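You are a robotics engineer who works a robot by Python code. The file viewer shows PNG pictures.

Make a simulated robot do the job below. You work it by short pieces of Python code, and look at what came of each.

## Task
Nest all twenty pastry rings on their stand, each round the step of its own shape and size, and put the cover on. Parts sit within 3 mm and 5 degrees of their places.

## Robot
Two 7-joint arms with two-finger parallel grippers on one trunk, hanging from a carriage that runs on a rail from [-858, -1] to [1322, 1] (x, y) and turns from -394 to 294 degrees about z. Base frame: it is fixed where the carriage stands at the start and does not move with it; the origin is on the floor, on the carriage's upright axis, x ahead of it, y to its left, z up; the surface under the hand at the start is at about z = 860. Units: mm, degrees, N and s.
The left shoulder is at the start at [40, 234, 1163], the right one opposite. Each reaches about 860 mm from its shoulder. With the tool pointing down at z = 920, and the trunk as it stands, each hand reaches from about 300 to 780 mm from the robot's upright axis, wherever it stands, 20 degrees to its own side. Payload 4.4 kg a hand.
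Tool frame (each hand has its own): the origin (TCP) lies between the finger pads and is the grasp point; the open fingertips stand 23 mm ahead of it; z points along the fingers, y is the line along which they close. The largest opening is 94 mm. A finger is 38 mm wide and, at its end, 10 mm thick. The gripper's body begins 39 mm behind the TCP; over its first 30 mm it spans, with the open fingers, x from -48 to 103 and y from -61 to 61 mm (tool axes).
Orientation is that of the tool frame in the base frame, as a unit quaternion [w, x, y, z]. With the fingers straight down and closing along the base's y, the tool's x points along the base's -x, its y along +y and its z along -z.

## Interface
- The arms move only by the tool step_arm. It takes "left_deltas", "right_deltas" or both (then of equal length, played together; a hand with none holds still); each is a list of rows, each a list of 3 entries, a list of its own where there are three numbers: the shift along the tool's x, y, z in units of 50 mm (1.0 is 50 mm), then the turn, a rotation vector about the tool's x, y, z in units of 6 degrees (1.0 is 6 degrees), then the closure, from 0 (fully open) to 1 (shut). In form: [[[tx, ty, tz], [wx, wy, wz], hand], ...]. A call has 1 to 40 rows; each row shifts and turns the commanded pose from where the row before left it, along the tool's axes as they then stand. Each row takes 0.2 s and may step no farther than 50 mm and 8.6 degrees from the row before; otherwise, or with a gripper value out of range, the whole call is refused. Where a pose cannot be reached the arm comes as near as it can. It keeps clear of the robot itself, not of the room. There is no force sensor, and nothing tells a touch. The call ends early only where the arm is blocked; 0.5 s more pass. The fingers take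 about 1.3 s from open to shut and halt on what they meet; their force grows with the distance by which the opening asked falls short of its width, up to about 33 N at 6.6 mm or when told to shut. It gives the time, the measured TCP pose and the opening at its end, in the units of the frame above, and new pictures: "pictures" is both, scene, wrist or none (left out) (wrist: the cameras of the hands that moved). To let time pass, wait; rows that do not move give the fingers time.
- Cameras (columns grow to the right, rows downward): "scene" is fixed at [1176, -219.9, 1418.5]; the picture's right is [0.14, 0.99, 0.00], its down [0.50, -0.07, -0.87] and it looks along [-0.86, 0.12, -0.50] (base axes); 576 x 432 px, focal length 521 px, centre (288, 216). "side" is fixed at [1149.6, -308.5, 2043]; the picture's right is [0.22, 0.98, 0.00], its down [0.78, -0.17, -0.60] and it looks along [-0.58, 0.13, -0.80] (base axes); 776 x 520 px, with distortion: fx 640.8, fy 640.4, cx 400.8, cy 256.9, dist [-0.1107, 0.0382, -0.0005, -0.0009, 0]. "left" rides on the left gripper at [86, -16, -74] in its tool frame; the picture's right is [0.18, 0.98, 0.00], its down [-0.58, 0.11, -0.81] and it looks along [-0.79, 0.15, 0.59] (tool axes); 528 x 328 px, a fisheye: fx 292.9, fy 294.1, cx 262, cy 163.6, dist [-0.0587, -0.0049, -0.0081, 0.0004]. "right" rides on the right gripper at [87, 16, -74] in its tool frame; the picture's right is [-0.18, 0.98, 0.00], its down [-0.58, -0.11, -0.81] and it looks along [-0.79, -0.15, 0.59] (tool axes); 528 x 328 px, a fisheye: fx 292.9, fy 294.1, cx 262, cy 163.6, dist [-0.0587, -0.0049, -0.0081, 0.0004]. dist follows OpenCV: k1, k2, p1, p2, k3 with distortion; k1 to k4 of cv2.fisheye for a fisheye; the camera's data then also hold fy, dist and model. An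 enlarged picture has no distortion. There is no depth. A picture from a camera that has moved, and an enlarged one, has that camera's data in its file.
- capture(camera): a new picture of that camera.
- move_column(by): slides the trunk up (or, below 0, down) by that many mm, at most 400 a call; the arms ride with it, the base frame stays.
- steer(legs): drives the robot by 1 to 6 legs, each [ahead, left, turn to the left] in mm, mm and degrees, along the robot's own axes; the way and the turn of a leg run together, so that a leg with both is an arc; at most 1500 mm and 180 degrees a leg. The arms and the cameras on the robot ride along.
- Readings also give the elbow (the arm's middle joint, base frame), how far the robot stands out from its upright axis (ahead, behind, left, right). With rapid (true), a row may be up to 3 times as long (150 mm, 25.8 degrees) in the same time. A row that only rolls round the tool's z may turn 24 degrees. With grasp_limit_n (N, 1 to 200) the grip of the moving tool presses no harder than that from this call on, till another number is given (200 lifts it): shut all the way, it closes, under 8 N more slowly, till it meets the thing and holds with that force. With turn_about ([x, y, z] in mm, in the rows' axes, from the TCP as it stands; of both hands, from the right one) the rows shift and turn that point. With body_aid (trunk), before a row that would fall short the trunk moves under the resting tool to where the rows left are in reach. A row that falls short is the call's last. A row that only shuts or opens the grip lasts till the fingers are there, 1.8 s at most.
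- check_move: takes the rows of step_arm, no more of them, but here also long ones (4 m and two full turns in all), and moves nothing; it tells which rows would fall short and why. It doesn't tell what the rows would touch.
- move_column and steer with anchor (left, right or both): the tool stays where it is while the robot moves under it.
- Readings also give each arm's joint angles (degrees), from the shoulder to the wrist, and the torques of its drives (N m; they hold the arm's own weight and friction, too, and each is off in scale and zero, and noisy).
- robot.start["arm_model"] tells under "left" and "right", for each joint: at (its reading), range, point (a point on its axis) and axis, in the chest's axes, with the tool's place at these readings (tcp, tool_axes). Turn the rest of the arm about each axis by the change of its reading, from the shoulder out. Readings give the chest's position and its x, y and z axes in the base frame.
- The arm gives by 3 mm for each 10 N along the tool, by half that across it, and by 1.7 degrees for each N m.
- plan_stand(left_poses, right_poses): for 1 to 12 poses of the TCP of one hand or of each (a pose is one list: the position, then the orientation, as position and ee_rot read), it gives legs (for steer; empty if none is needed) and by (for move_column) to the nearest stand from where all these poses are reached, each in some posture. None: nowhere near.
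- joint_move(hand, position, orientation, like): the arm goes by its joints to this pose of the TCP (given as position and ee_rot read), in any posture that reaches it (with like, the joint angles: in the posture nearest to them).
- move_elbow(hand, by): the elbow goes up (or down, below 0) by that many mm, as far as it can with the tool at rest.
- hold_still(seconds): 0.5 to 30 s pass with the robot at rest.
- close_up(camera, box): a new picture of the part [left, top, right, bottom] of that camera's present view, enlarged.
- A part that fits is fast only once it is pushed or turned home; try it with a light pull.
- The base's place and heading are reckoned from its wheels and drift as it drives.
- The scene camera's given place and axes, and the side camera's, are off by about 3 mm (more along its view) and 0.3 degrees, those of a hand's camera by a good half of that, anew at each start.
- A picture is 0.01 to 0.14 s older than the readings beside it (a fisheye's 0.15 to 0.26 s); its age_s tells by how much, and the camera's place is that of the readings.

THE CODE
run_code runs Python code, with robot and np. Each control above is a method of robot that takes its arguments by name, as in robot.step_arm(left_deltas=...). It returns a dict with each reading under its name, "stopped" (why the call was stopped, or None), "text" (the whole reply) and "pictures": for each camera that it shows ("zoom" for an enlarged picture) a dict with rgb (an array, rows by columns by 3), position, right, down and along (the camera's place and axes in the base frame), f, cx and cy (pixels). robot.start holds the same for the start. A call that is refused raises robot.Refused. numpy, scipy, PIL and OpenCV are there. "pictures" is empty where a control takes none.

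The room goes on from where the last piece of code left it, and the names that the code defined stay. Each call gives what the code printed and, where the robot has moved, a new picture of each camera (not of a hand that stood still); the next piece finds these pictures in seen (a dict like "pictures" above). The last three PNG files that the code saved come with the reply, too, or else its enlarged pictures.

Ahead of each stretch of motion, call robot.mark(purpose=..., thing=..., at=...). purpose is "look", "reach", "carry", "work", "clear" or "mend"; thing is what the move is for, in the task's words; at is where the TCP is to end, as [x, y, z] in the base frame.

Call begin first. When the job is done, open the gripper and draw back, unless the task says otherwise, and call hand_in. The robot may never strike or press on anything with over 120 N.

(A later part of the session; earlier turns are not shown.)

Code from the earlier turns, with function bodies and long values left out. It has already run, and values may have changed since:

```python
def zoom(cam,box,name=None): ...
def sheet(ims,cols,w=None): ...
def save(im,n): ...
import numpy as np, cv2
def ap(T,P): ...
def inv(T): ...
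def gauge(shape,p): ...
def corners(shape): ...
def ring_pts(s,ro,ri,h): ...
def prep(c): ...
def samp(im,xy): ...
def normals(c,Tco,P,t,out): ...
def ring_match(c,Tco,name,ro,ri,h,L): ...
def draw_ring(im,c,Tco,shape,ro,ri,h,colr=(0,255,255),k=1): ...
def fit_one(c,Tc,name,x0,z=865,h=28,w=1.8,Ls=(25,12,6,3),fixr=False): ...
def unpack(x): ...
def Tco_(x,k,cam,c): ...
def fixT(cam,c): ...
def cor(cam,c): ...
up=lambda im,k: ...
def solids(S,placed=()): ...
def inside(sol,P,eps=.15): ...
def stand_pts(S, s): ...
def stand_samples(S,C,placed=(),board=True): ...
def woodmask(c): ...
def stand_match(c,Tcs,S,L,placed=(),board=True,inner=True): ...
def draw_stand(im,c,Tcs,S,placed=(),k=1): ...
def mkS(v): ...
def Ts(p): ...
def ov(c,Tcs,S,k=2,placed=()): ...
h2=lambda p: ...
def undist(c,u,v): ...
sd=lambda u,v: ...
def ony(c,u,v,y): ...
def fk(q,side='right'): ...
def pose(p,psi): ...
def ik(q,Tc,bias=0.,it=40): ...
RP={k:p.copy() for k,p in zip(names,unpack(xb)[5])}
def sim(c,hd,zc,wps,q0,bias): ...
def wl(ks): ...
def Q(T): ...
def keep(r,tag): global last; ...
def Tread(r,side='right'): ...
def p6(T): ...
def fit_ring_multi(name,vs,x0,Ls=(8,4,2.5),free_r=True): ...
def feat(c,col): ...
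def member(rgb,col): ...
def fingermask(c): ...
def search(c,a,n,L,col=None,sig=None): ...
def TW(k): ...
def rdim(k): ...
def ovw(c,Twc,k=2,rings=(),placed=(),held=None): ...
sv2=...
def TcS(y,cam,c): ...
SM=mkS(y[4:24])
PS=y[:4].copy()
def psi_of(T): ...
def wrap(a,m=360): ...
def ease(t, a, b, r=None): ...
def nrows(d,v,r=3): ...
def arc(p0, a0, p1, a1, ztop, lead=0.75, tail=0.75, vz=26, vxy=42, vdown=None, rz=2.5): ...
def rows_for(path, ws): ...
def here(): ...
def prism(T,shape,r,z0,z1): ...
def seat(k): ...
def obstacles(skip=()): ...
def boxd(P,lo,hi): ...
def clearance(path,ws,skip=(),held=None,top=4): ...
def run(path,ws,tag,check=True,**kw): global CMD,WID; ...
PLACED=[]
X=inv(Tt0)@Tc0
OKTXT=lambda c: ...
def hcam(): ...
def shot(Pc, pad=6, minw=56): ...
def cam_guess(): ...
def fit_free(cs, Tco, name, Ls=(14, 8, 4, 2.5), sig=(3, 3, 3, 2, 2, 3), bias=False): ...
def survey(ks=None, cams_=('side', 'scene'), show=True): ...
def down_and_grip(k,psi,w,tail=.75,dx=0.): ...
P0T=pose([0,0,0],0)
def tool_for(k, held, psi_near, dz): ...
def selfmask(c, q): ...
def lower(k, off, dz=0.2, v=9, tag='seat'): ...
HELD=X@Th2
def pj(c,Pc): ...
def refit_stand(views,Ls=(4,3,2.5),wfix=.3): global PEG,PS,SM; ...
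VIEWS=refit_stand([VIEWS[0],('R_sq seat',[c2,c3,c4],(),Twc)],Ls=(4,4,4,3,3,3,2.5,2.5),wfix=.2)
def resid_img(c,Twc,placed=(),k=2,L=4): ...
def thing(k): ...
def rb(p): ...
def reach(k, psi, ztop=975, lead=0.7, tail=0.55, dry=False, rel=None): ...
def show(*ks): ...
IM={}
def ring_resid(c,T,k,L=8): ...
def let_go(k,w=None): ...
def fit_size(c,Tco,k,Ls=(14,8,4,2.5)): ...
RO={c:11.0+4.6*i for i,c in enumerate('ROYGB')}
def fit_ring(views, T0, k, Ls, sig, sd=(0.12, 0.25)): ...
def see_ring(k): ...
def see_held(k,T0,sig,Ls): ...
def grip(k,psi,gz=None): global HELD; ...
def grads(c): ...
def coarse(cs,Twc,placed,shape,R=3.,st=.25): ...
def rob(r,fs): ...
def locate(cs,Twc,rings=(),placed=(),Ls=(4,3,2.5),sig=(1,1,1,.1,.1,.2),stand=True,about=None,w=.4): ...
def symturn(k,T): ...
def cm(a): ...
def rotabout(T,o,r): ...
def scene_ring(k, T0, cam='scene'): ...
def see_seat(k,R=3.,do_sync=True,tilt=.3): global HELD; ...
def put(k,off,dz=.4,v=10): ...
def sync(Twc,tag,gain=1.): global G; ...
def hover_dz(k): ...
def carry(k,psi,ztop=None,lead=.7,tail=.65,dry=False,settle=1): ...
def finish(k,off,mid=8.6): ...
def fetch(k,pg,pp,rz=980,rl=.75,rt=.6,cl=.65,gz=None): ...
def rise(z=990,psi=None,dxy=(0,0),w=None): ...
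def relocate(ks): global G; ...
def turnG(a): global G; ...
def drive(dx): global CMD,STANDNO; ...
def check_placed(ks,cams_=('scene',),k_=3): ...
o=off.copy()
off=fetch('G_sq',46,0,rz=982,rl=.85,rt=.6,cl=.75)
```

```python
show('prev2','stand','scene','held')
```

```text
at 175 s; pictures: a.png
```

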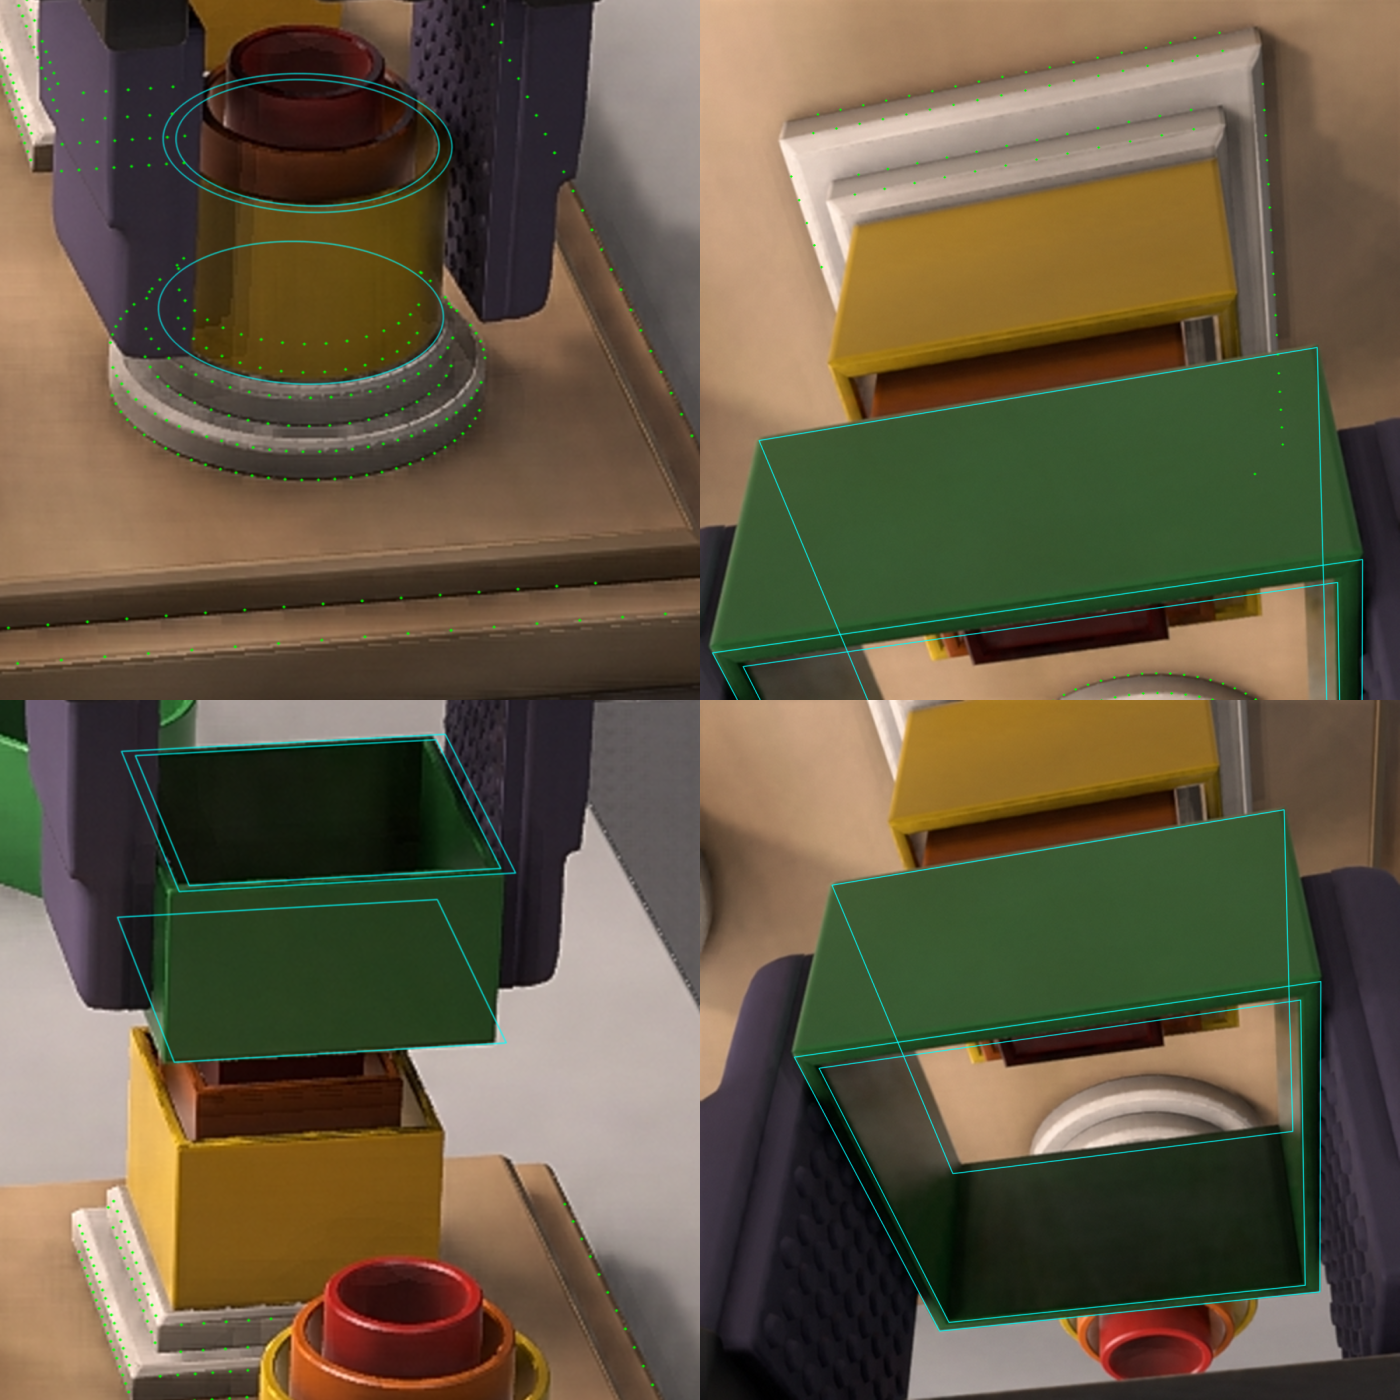

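```python
_j=open('job3.py').read()
_j=_j.replace("np.outer(vh,vh)/.8**2","np.outer(vh,vh)/1.2**2")
_j=_j.replace("""q[0][1]<.5 and np.linalg.norm(ds)<1.5:
        B=(np.eye(3)-np.outer(v,v))/.35**2;""","""q[0][1]<.7 and np.linalg.norm(ds)<2.8:
        u_=np.cross(v,np.cross(v,[0,0,1.]));u_/=np.linalg.norm(u_);B=np.outer(u_,u_)/(.4 if q[0][0]>=28 else .7)**2;""")
assert 'u_' in _j
open('job3.py','w').write(_j);exec(_j)
off[1]=1.65;off[0]=1.5
off=finish('G_sq',off,mid=9.4);show('sc','stand','scene','held')
```

```text
seat G_sq t=176.6 stop: None [203.4, -20.8, 923.5] [-0.001, -0.001, 1.0, -0.001] w 49.1 q [ 43  53 -57  77  66 -78  57] el [11.2, -266.5, 1165.1]
   reading-cmd (base) [-3.77 -2.42 -0.42] rot(tool) [0.11 0.11 0.  ] rows 7
stand: coarse [-0.64 -0.71  0.6 ] 0.87/0.85 own [-0.49 -1.11  0.48] all [-0.51 -1.11  0.56] 119 0.42 final [-0.51 -1.1   0.55] 55 0.31 rot [-0.02  0.03  0.04]
hand: world off [-0.34 -0.9   9.63] [(36, 0.16)] [0.01 0.02] in hand [  0.14  -0.49 -29.36   0.02  -0.1   -0.19]
scene: differs by [ 0.61  1.27 -0.64] [(18, 0.74)]
OFF G_sq [-0.34 -0.9   9.63 -0.   -0.07 -0.11] world [-0.34 -0.9   9.63]
seat G_sq t=177.5 stop: None [204.3, -19.6, 915.8] [-0.001, -0.001, 1.0, 0.0] w 49.1 q [ 43  52 -57  76  65 -77  56] el [7.7, -266.6, 1166.7]
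   reading-cmd (base) [-3.07 -1.76  1.24] rot(tool) [-0.    0.11  0.07] rows 4
stand: coarse [-0.43  1.27  1.6 ] 0.93/0.91 own [-0.42  1.31  1.86] all [-0.55  1.38  2.11] 99 0.72 final [-0.56  1.34  2.12] 40 0.39 rot [ 0.    0.04 -0.01]
hand: world off [-0.59  0.93  2.08] [(38, 0.2)] [-0.01 -0.01] in hand [  0.25  -0.54 -29.66   0.11   0.12  -0.21]
scene: differs by [ 1.03  0.4  -1.74] [(13, 0.36)]
OFF G_sq [ 0.35  0.78  0.95  0.11  0.16 -0.09] world [0.35 0.78 0.95]
at 178 s; pictures: scene, right, side, a.png
```

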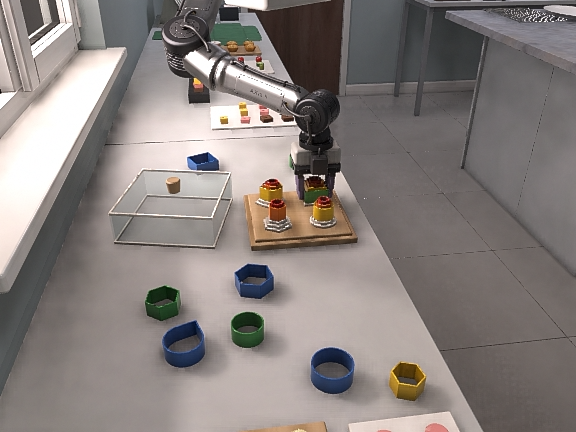

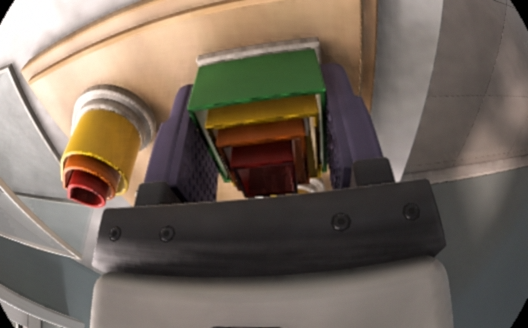

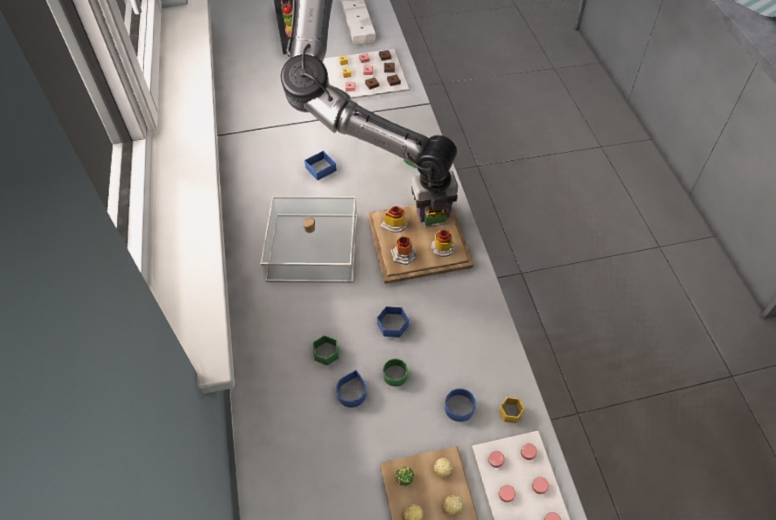

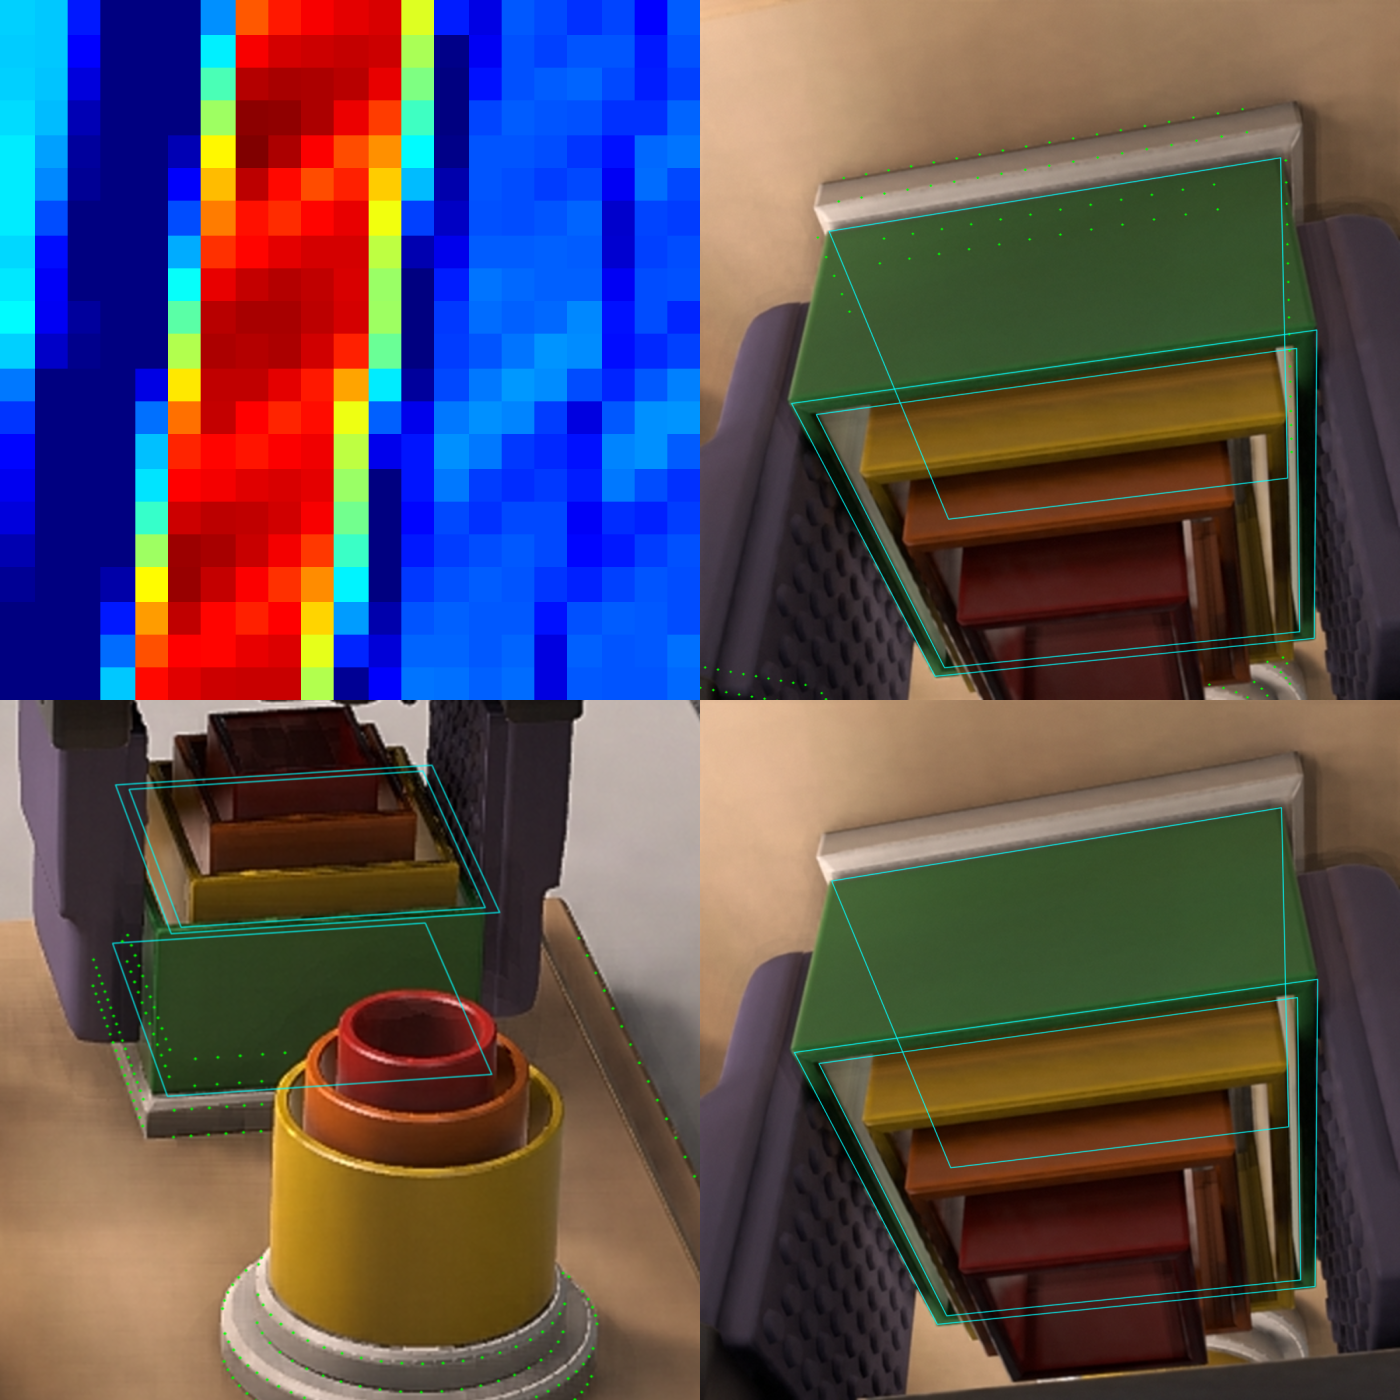

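```python
_ss=open('vis2.py').read()
_ss=_ss.replace("        P[m]=ap(T,np.c_[s[m,1]*rr","        if i==21 and 'bo' in S: rr=np.array(S['bo'])[np.argmax(np.c_[s[m,1],s[m,2],-s[m,1],-s[m,2]],1)]\n        P[m]=ap(T,np.c_[s[m,1]*rr")
_ss=_ss.replace("if i>=20 and not board: continue","if i==20 and board is not True: continue\n        if i==21 and not board: continue")
_ss=_ss.replace("if i==21: o.append([i,*q,2,*t,*n3,3])","if i==21 and board is True: o.append([i,*q,2,*t,*n3,3])")
_ss=_ss.replace("p,N=outline(sh,(24,36,36,48,72)[i%5] if i<20 else 120);","p,N=outline(sh,(24,36,36,48,132)[i%5] if i<20 else 280)\n        if sh in('sq','hex'): p=N+(p-N)*(.97/.85)\n        ")
_ss=_ss.replace("                if i==21: o.append([i,*q,2,*t,*n3,2])","                if i==21: o.append([i,*q,2,*t,*n3,2])")
open('vis2.py','w').write(_ss);exec(_ss)
SM['bo']=[102.8,102.8,102.8,100.5]
obs=[(t,c,T,pl) for t,cs,pl,T in VIEWS for c in cs]
fx=[('scene',zoom('scene',[230,165,370,270])),('side',zoom('side',[355,185,490,290]))]
obs+=[(cam,c,fixT(cam,c),tuple(PLACED)) for cam,c in fx]+[(cam,c,fixT(cam,c),()) for cam,c in sv2 if cam!='hand']
rowsB=[]
for t,c,T,pl in obs:
    woodmask(c);Tcs=inv(T)@Ts(PS);C=inv(Tcs)[:3,3];s=stand_samples(SM,C,pl,'base');s=s[s[:,0]==21]
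    P=stand_pts(SM,s);Pc=ap(Tcs,P);u=pj(c,Pc);H,W=c['rgb'].shape[:2];k=(Pc[:,2]>20)&(u[:,0]>15)&(u[:,0]<W-15)&(u[:,1]>15)&(u[:,1]<H-15);s,P=s[k],P[k]
    if len(s)<5: continue
    a,n=normals(c,Tcs,P,s[:,4:7],s[:,7:10]);q,ok=search(c,a,n,14,'W');ok&=(samp(c['bad'],q[None])[0]<.1)&~selfmask(c,q)
    sc=((pj(c,ap(Tcs,P+s[:,7:10]))-a)*n).sum(1);d=((q-a)*n).sum(1)/sc;side=np.argmax(np.c_[s[:,1],s[:,2],-s[:,1],-s[:,2]],1)
    for j in range(4):
        m=ok&(side==j)
        if m.sum()>=5:
            el=np.degrees(np.arctan2(C[2]+7.5,np.median((P[m]-C)@s[m][0,7:10])))
            rowsB.append((j,t,round(float(SM['bo'][j]+np.median(d[m])),2),round(float(np.median(abs(d[m]-np.median(d[m])))),2),int(m.sum()),int(el),int(np.median(P[m][:,(j+1)%2]))))
for j in range(4):
    print('side',j)
    for r_ in rowsB:
        if r_[0]==j and r_[3]<.5: print('   ',r_[1:])
```

```text
side 0
    ('R_round', 103.91, 0.1, 23, 46, -67)
    ('R_round', 103.89, 0.09, 23, 46, -67)
    ('R_round', 103.36, 0.03, 23, 43, -67)
    ('R_hex', 103.35, 0.03, 17, 46, 47)
    ('R_hex', 103.26, 0.03, 17, 43, 47)
    ('O_hex', 103.33, 0.01, 16, 49, 46)
    ('O_hex', 103.25, 0.02, 17, 43, 47)
    ('O_hex', 103.18, 0.04, 16, 41, 49)
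    ('R_drop', 103.11, 0.03, 13, 42, -47)
    ('R_drop', 103.23, 0.02, 14, 41, -49)
    ('R_drop', 103.25, 0.01, 16, 40, -49)
    ('O_drop', 103.33, 0.02, 13, 46, -50)
    ('O_drop', 103.25, 0.01, 13, 46, 73)
    ('O_drop', 103.09, 0.02, 13, 40, -53)
    ('O_drop', 102.97, 0.02, 13, 38, -53)
    ('O_round', 103.48, 0.04, 14, 49, -49)
    ('O_round', 103.7, 0.08, 13, 43, -47)
    ('O_round', 103.74, 0.07, 12, 41, -49)
    ('O_sq', 103.52, 0.06, 11, 46, 47)
    ('O_sq', 103.2, 0.07, 9, 40, -10)
    ('O_sq', 103.68, 0.06, 12, 40, 46)
    ('O_sq', 103.11, 0.03, 7, 38, -7)
    ('O_sq', 102.97, 0.01, 12, 38, 46)
    ('Y_sq', 103.02, 0.03, 12, 46, 46)
    ('Y_sq', 102.77, 0.07, 8, 38, -8)
    ('Y_sq', 103.12, 0.05, 12, 38, 46)
    ('Y_sq', 102.92, 0.1, 9, 37, -7)
    ('Y_sq', 103.19, 0.08, 12, 37, 46)
    ('Y_drop', 103.05, 0.04, 13, 46, -50)
    ('Y_drop', 103.35, 0.03, 11, 46, 76)
    ('Y_drop', 103.39, 0.07, 14, 39, -52)
    ('Y_drop', 103.13, 0.03, 13, 37, -50)
    ('Y_round', 103.74, 0.04, 14, 49, -49)
    ('Y_round', 103.54, 0.1, 12, 41, -49)
    ('Y_round', 103.88, 0.12, 11, 40, -50)
side 1
    ('R_sq', 103.46, 0.03, 26, 74, -28)
    ('R_hex', 102.54, 0.02, 22, 48, 52)
    ('R_hex', 103.04, 0.14, 22, 45, 52)
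    ('O_hex', 102.84, 0.04, 21, 52, 56)
    ('O_hex', 103.2, 0.24, 21, 45, 53)
    ('O_hex', 103.4, 0.13, 23, 44, 50)
    ('O_sq', 103.25, 0.05, 15, 49, 56)
    ('O_sq', 103.72, 0.04, 12, 43, 57)
    ('O_sq', 103.02, 0.03, 11, 41, 59)
    ('Y_sq', 102.98, 0.06, 14, 49, 57)
    ('Y_sq', 103.55, 0.05, 12, 41, 60)
    ('Y_sq', 103.39, 0.04, 12, 40, 60)
    ('scene', 102.56, 0.09, 70, 64, 0)
    ('side', 102.61, 0.08, 62, 73, 11)
    ('scene', 102.6, 0.02, 62, 64, -11)
    ('scene', 102.6, 0.02, 70, 64, 0)
    ('side', 102.58, 0.03, 40, 73, -2)
    ('side', 102.57, 0.05, 61, 73, -13)
    ('scene', 102.53, 0.03, 70, 64, 0)
    ('side', 102.65, 0.05, 70, 73, 0)
side 2
    ('side', 101.36, 0.13, 31, 49, -56)
    ('side', 101.29, 0.06, 7, 49, -91)
    ('side', 101.32, 0.07, 67, 49, 4)
    ('scene', 101.93, 0.12, 5, 27, -93)
    ('side', 101.35, 0.11, 70, 49, 0)
side 3
    ('R_sq', 101.58, 0.1, 37, 43, -9)
    ('R_sq', 101.82, 0.01, 6, 43, 62)
    ('R_sq', 101.46, 0.22, 22, 43, -45)
    ('R_sq seat', 100.5, 0.21, 45, 39, -12)
    ('R_round', 102.48, 0.05, 26, 43, 62)
    ('R_round', 101.89, 0.13, 23, 43, -55)
    ('R_round', 102.3, 0.04, 24, 43, 64)
    ('R_round', 101.68, 0.14, 22, 43, -56)
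    ('R_round', 102.0, 0.08, 28, 40, 59)
    ('R_round', 101.82, 0.1, 16, 40, -50)
    ('R_hex', 101.96, 0.03, 8, 65, 79)
    ('R_hex', 101.97, 0.01, 5, 63, 74)
    ('O_round', 101.22, 0.03, 17, 48, 40)
    ('O_round', 101.53, 0.05, 17, 42, 40)
    ('O_round', 100.4, 0.34, 17, 40, 40)
    ('Y_round', 100.93, 0.03, 18, 48, 39)
    ('Y_round', 98.99, 0.2, 17, 40, 40)
    ('G_sq', 101.33, 0.03, 10, 45, 64)
at 178 s; pictures: 499_zoom.png, 500_zoom.png
```

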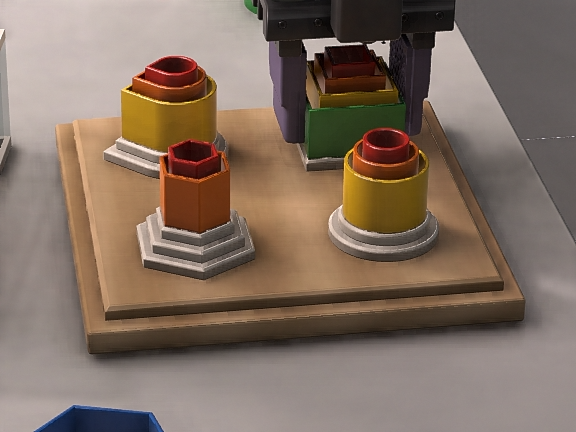

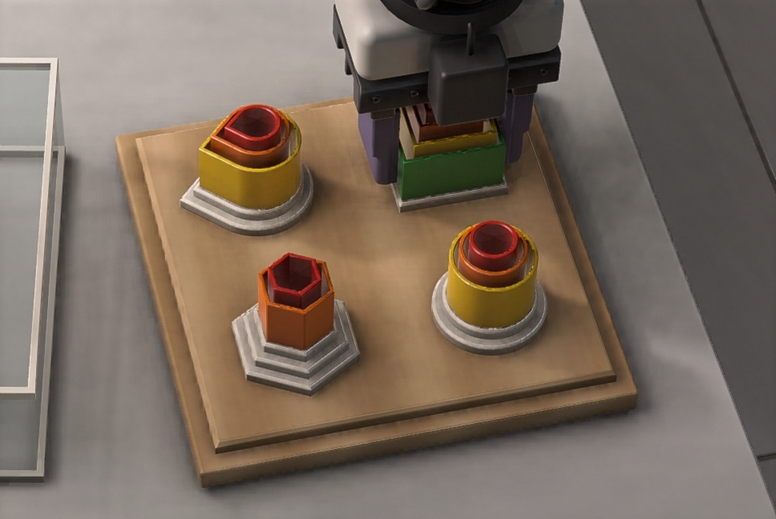

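```python
SM['bo']=[103.25,103.15,101.4,101.6]
_v=open('vis11.py').read()
_v=_v.replace("s0=stand_samples(SM,inv(Tcs)[:3,3],placed,False)","s0=stand_samples(SM,inv(Tcs)[:3,3],placed,'base')")
_v=_v.replace("k=Pc[:,2]>20;s,P=s0[k],P0_[k]","k=(Pc[:,2]>20)&((s0[:,0]==21)==bool(c.get('board')));s,P=s0[k],P0_[k]")
_v=_v.replace("        sc+=f.sum(1)","        if c.get('board'): f=.8*np.tanh(-dc/.025)\n        sc+=f.sum(1)")
_v=_v.replace("s,q,n,N=stand_match(c,Ti@Ts(PS),SM,L,placed,board=False,inner=L<5)\n","s,q,n,N=stand_match(c,Ti@Ts(PS),SM,L,placed,board='base',inner=L<5)\n                if len(s): m=(s[:,0]==21)==bool(c.get('board'));s,q,n=s[m],q[m],n[m]\n")
open('vis11.py','w').write(_v);exec(_v)
_j=open('job3.py').read()
_j=_j.replace("    T1,s1,s2,n0=coarse(cs[:1],Tg","    bs=[dict(zoom('right',b),board=True) for b in([30,0,200,170],[310,0,470,170])]\n    T1,s1,s2,n0=coarse(cs[:1]+bs,Tg")
_j=_j.replace("locate(cs[:1],T1,","locate(cs[:1]+bs,T1,").replace("locate(cs,T2,","locate(cs+bs,T2,").replace("locate(cs[:1],T3,","locate(cs[:1]+bs,T3,")
_j=_j.replace("    im=up(ch['rgb'],2)","    IM['board']=sheet([ovw(b,Twc,placed=pl) for b in bs],2,700);IM['b0'],IM['b1']=[ovw(b,Twc,placed=pl) for b in bs]\n    im=up(ch['rgb'],2)")
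open('job3.py','w').write(_j);exec(_j)
off=see_seat('G_sq',R=2.4,tilt=1.5);show('sc','stand','b0','b1')
```

```text
stand: coarse [ 0.57 -2.12 -1.34] 0.70/0.56 own [ 0.43 -1.76 -0.81] all [ 0.48 -1.74 -0.85] 197 0.46 final [ 0.47 -1.75 -0.84] 107 0.36 rot [-0.01  0.08 -0.08]
hand: world off [-0.14 -0.83  1.24] [(40, 0.21)] [0. 0.] in hand [  0.26  -0.55 -29.67   0.04   0.2   -0.17]
scene: differs by [ 0.53  0.61 -0.75] [(15, 0.91)]
OFF G_sq [-0.14 -0.83  1.24  0.03  0.28 -0.13] world [-0.14 -0.83  1.24]
at 178 s; pictures: a.png
```

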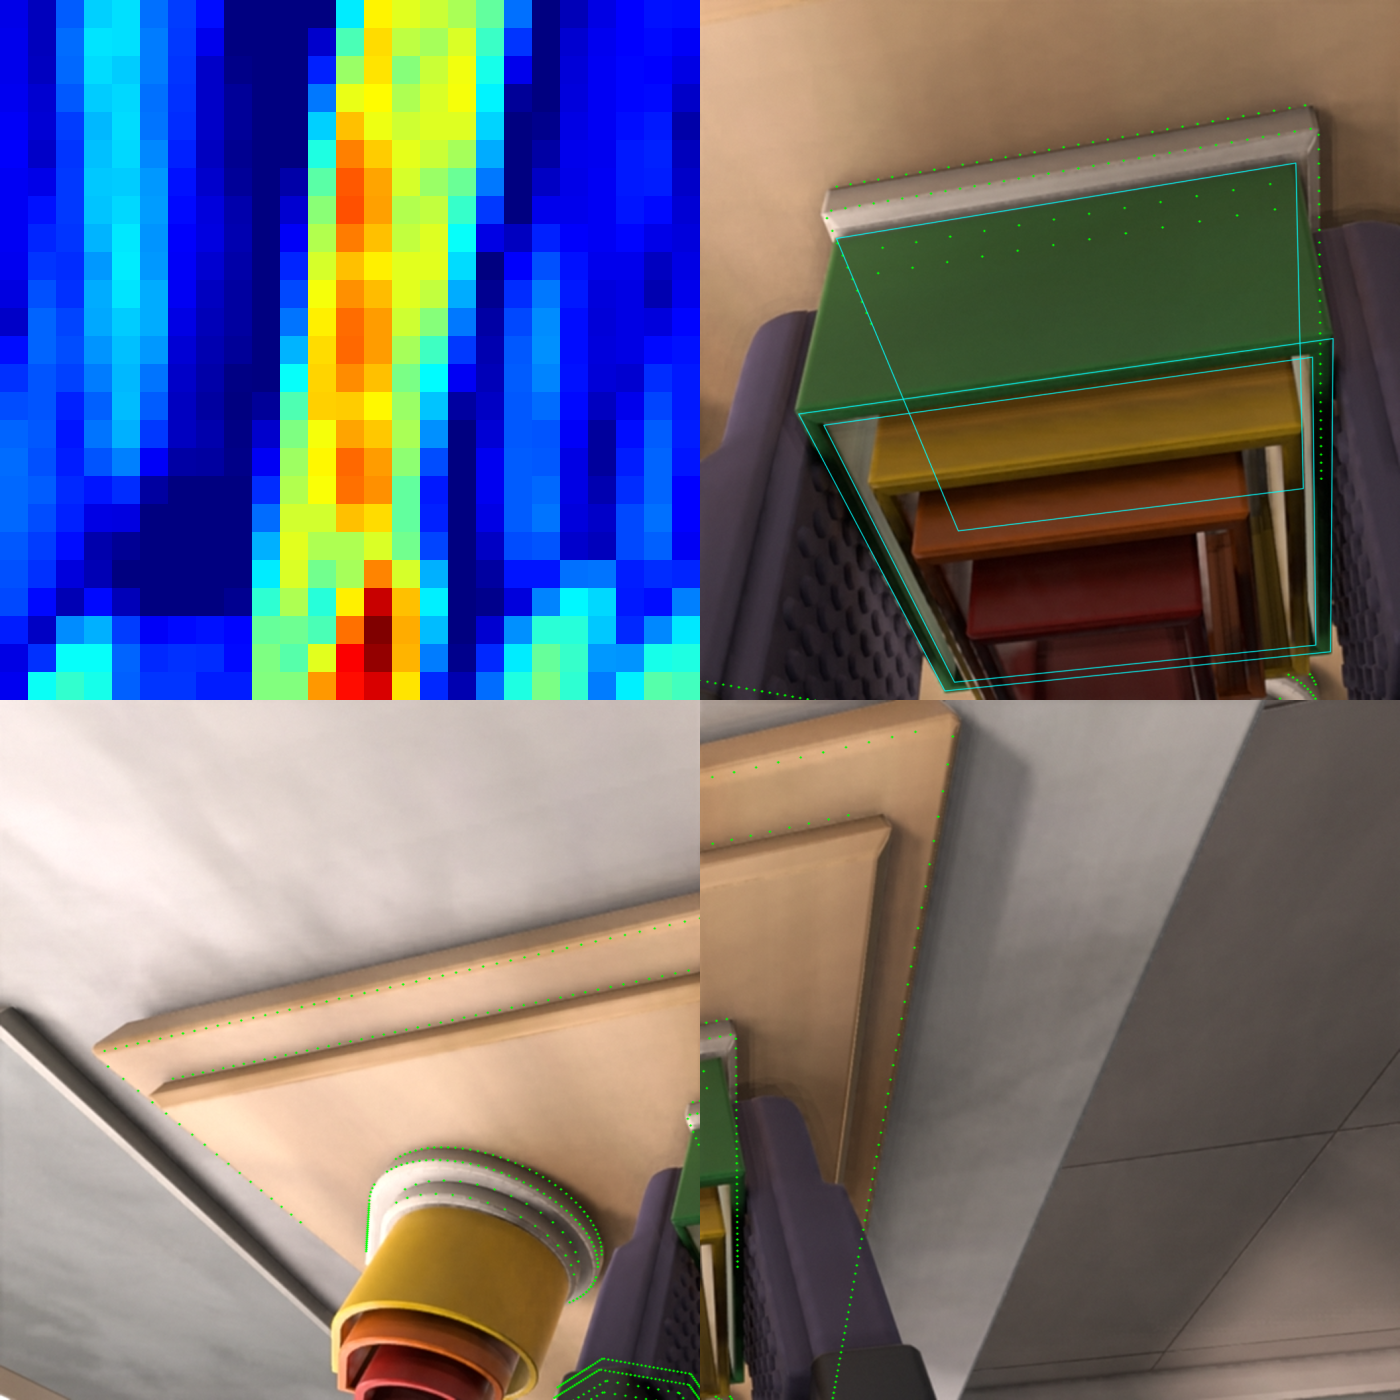

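```python
let_go('G_sq',w=2*RO['G']+15)
def fetch(k,pg,pp,rz=980,rl=.75,rt=.6,cl=.65,gz=None):
    reach(k,pg,ztop=rz,lead=rl,tail=rt);see_ring(k)
    if k[2:]=='drop': pg=pg+wrap(RP[k][2]-180+(pp-90)-pg)
    grip(k,pg,gz);carry(k,pp,lead=cl,settle=2)
    return see_seat(k,R=4)
off=fetch('B_sq',24.8,0,rz=980,rl=.85,rt=.6,cl=.75);show('sc','stand','scene','held')
```

```text
open G_sq t=178.3 stop: None [204.3, -19.7, 915.7] [-0.001, -0.001, 1.0, 0.0] w 63.9 q [ 43  52 -57  76  66 -77  56] el [7.7, -266.6, 1166.7]
   reading-cmd (base) [-3.07 -1.86  1.14] rot(tool) [-0.    0.11  0.07] rows 1
clear [('G_sq', (7.2, 'tip', 1.5)), ('peg_sq', (10.5, 'tip', 0.5)), ('Y_sq', (11.8, 'tip', 2.0)), ('B_sq', (15.1, 'tip', 18.0))] 19
reach B_sq t=182.2 stop: None [-35.1, -257.2, 921.8] [-0.001, -0.212, 0.977, -0.002] w 76.2 q [ 16  96 -75 125  52 -40  62] el [-70.5, -449.0, 1342.7]
   reading-cmd (base) [-3.62 -1.82  2.42] rot(tool) [0.2  0.16 0.42] rows 19
see B_sq [(111, 0.2)] off(world) [ 1.2   0.77 -0.81] yaw 0.2 size [-0.08 -0.12]
clear [('B_sq', (7.8, 'tip', 5.0))]
grip B_sq t=185.5 stop: None [-33.6, -256.0, 888.7] [-0.001, -0.216, 0.976, -0.002] w 58.5 q [ 15  92 -76 120  49 -40  62] el [-66.5, -445.0, 1310.9]
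   reading-cmd (base) [-3.02 -2.03  3.13] rot(tool) [0.2  0.16 0.16] rows 6
held B_sq [(72, 0.37)] [ -0.76  -0.51 -29.47   0.    -0.11  -0.02] size [-0.02  0.01]
clear [('R_sq', (7.0, 'ring', 20.0)), ('O_sq', (13.0, 'ring', 20.0)), ('Y_sq', (19.0, 'ring', 20.0)), ('G_sq', (25.0, 'ring', 20.0))] 20
carry B_sq t=189.6 stop: None [204.7, -18.9, 966.7] [0.0, 0.0, 1.0, -0.002] w 58.5 q [ 44  55 -53  82  66 -84  58] el [12.7, -278.7, 1174.7]
   reading-cmd (base) [-3.79 -1.86  1.08] rot(tool) [0.23 0.   0.12] rows 20
stand: coarse [-0.62 -0.28 -2.2 ] 0.72/0.62 own [-0.58 -0.18 -2.1 ] all [-0.82  0.59 -1.87] 339 0.68 final [-0.89  1.04 -1.71] 137 0.48 rot [-0.17  0.18  0.05]
hand: world off [-0.74  1.01 56.8 ] [(65, 0.27)] [-0.04 -0.07] in hand [ -0.52  -0.46 -29.47   0.01  -0.17  -0.13]
scene: differs by [ 0.03 -0.11 -0.11] [(40, 0.23)]
OFF B_sq [-0.67  1.   56.71 -0.16  0.01 -0.06] world [-0.67  1.   56.71]
at 190 s; pictures: scene, right, side, a.png
```

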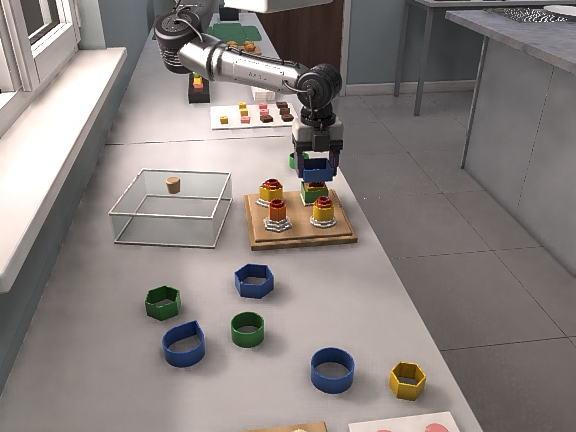

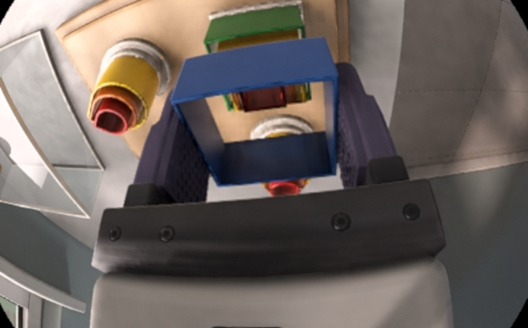

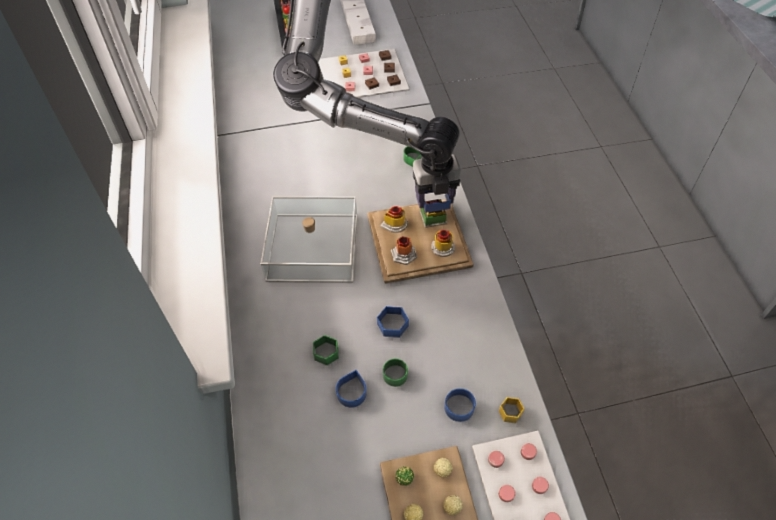

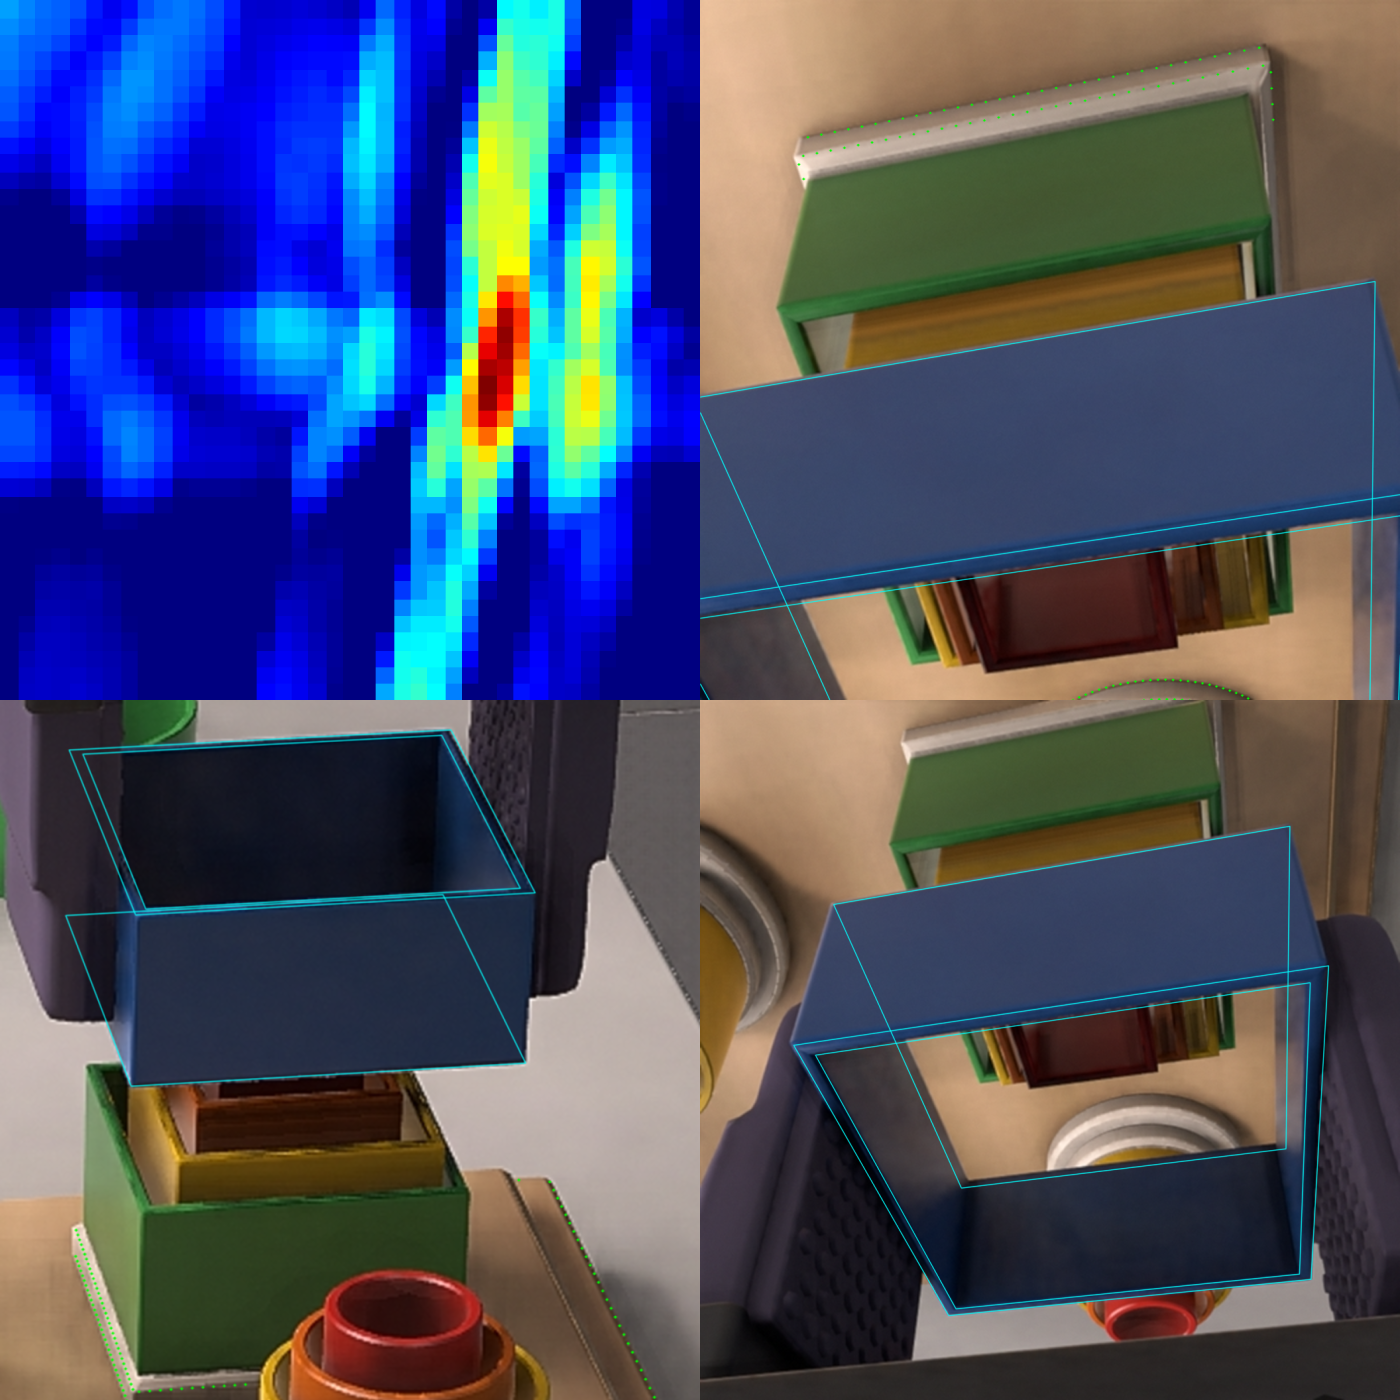

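```python
off[1]-=.5
r=put('B_sq',off,dz=11,v=13)
off=see_seat('B_sq',R=2.4);show('sc','stand','scene','b1')
```

```text
seat B_sq t=191.2 stop: None [205.9, -19.2, 921.6] [0.0, 0.001, 1.0, -0.002] w 58.5 q [ 42  52 -54  76  64 -80  56] el [4.1, -267.2, 1157.1]
   reading-cmd (base) [-3.26 -1.66  1.69] rot(tool) [0.23 0.   0.3 ] rows 7
stand: coarse [ 0.94 -0.78  0.91] 0.90/0.87 own [ 0.89 -0.71  1.13] all [ 1.15 -0.53  0.66] 176 0.83 final [ 1.15 -0.56  0.68] 94 0.94 rot [-0.05  0.09 -0.1 ]
hand: world off [ 1.09  0.05 11.68] [(50, 0.38)] [-0.05 -0.07] in hand [ -0.56  -0.43 -29.55   0.03  -0.3   -0.22]
scene: differs by [ 0.24  0.24 -0.35] [(22, 0.26)]
OFF B_sq [ 1.28  0.02 11.45 -0.02 -0.21 -0.21] world [ 1.28  0.02 11.45]
at 191 s; pictures: scene, right, side, a.png
```

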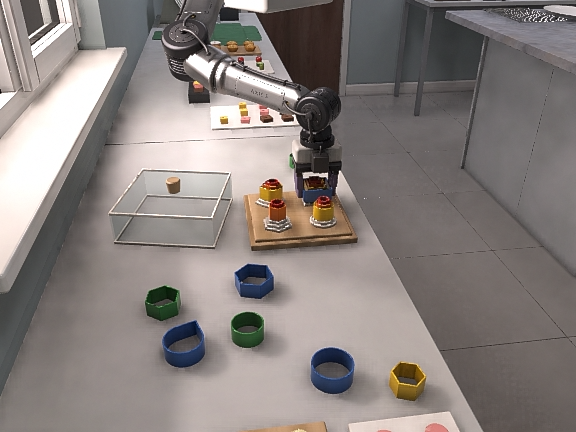

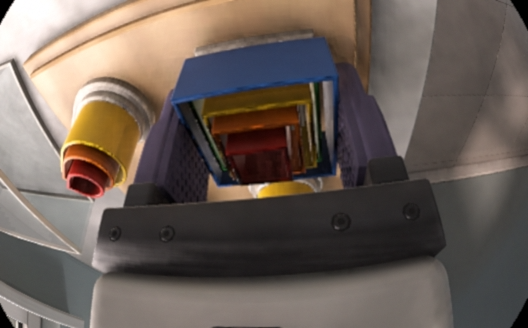

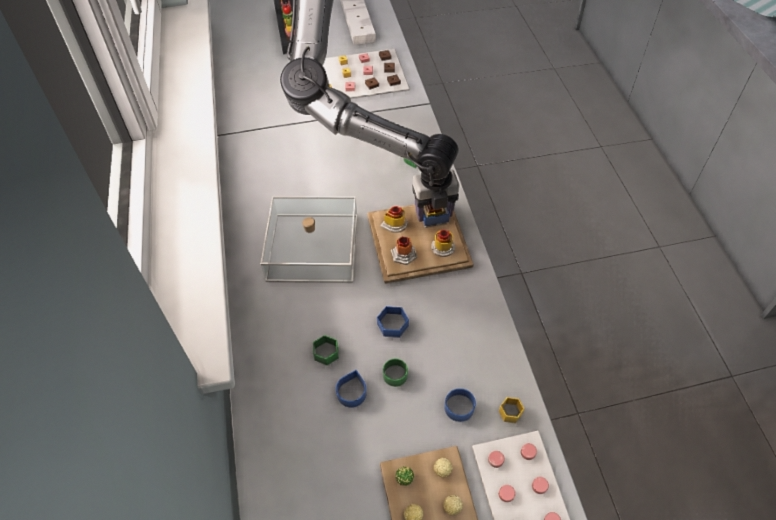

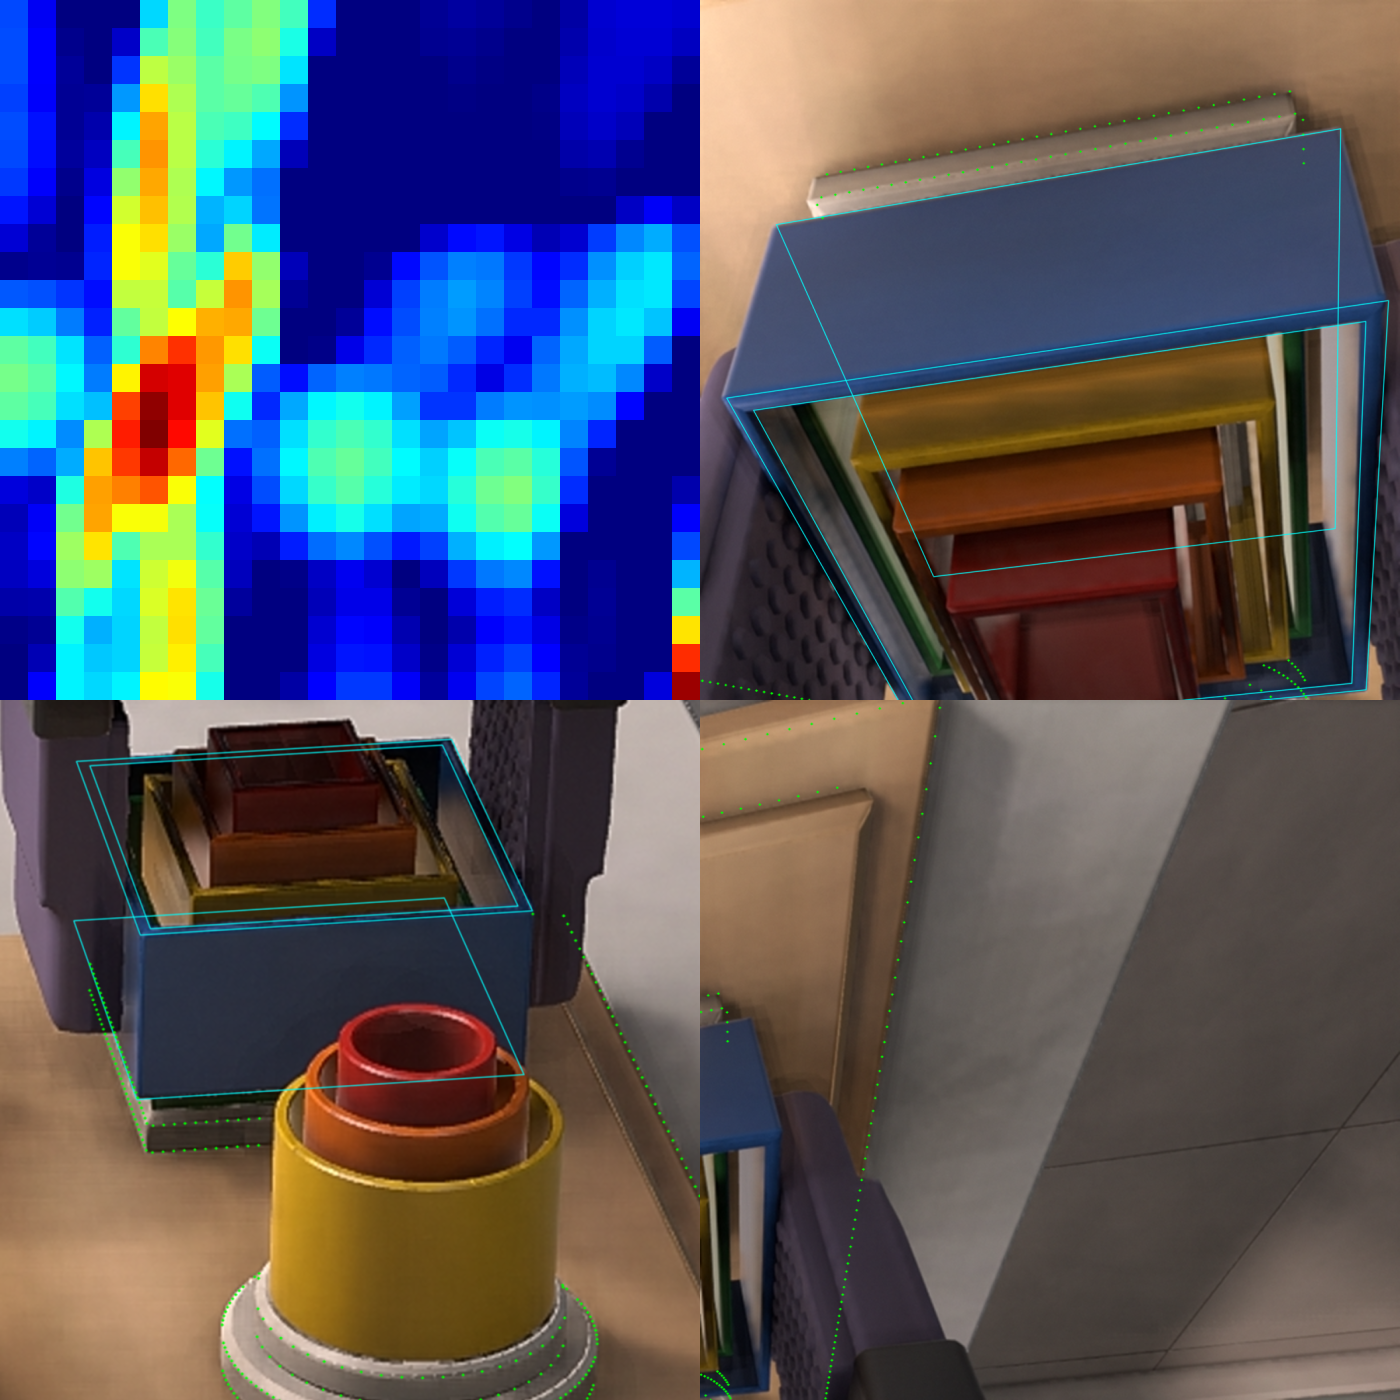

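```python
def seat_blue(k,o):
    global HELD
    h0=p6(P0T@HELD);r=put(k,o,dz=.1)
    Th=see_held(k,inv(X)@HELD,(.8,.8,2,1.5,1.5,1),(30,14,7,4,2.5));h1=p6(P0T@X@Th)
    Ta=cam_guess()@Th;ds,v,q=scene_ring(k,Ta);print('slip',h1-h0,'by command',Ta[:3,3]-seat(k)[:3,3],'scene differs',ds,q)
    return h1-h0
o=off.copy();o[0]=.85;o[1]=.25;o[2]=11.3;o[5]=-.1
sl=seat_blue('B_sq',o)
save(sheet([IM['held']]+check_placed(['R_sq','O_sq','Y_sq','G_sq','B_sq'],('scene','side')),2,700),'a')
```

```text
seat B_sq t=192.1 stop: None [206.7, -19.1, 909.9] [0.0, 0.0, 1.0, -0.001] w 58.2 q [ 41  52 -54  75  64 -78  56] el [4.1, -264.7, 1151.8]
   reading-cmd (base) [-1.61 -1.31  1.19] rot(tool) [0.11 0.   0.28] rows 4
held B_sq [(52, 0.18)] [ -0.39  -0.73 -29.59   0.08  -0.44  -0.03] size [-0.02 -0.02]
slip [ 0.17 -0.3  -0.03  0.05 -0.14  0.19] by command [ 0.45 -0.47  0.44] scene differs [-0.12 -0.02  0.21] [(30, 0.51)]
at 192 s; pictures: scene, right, side, a.png
```

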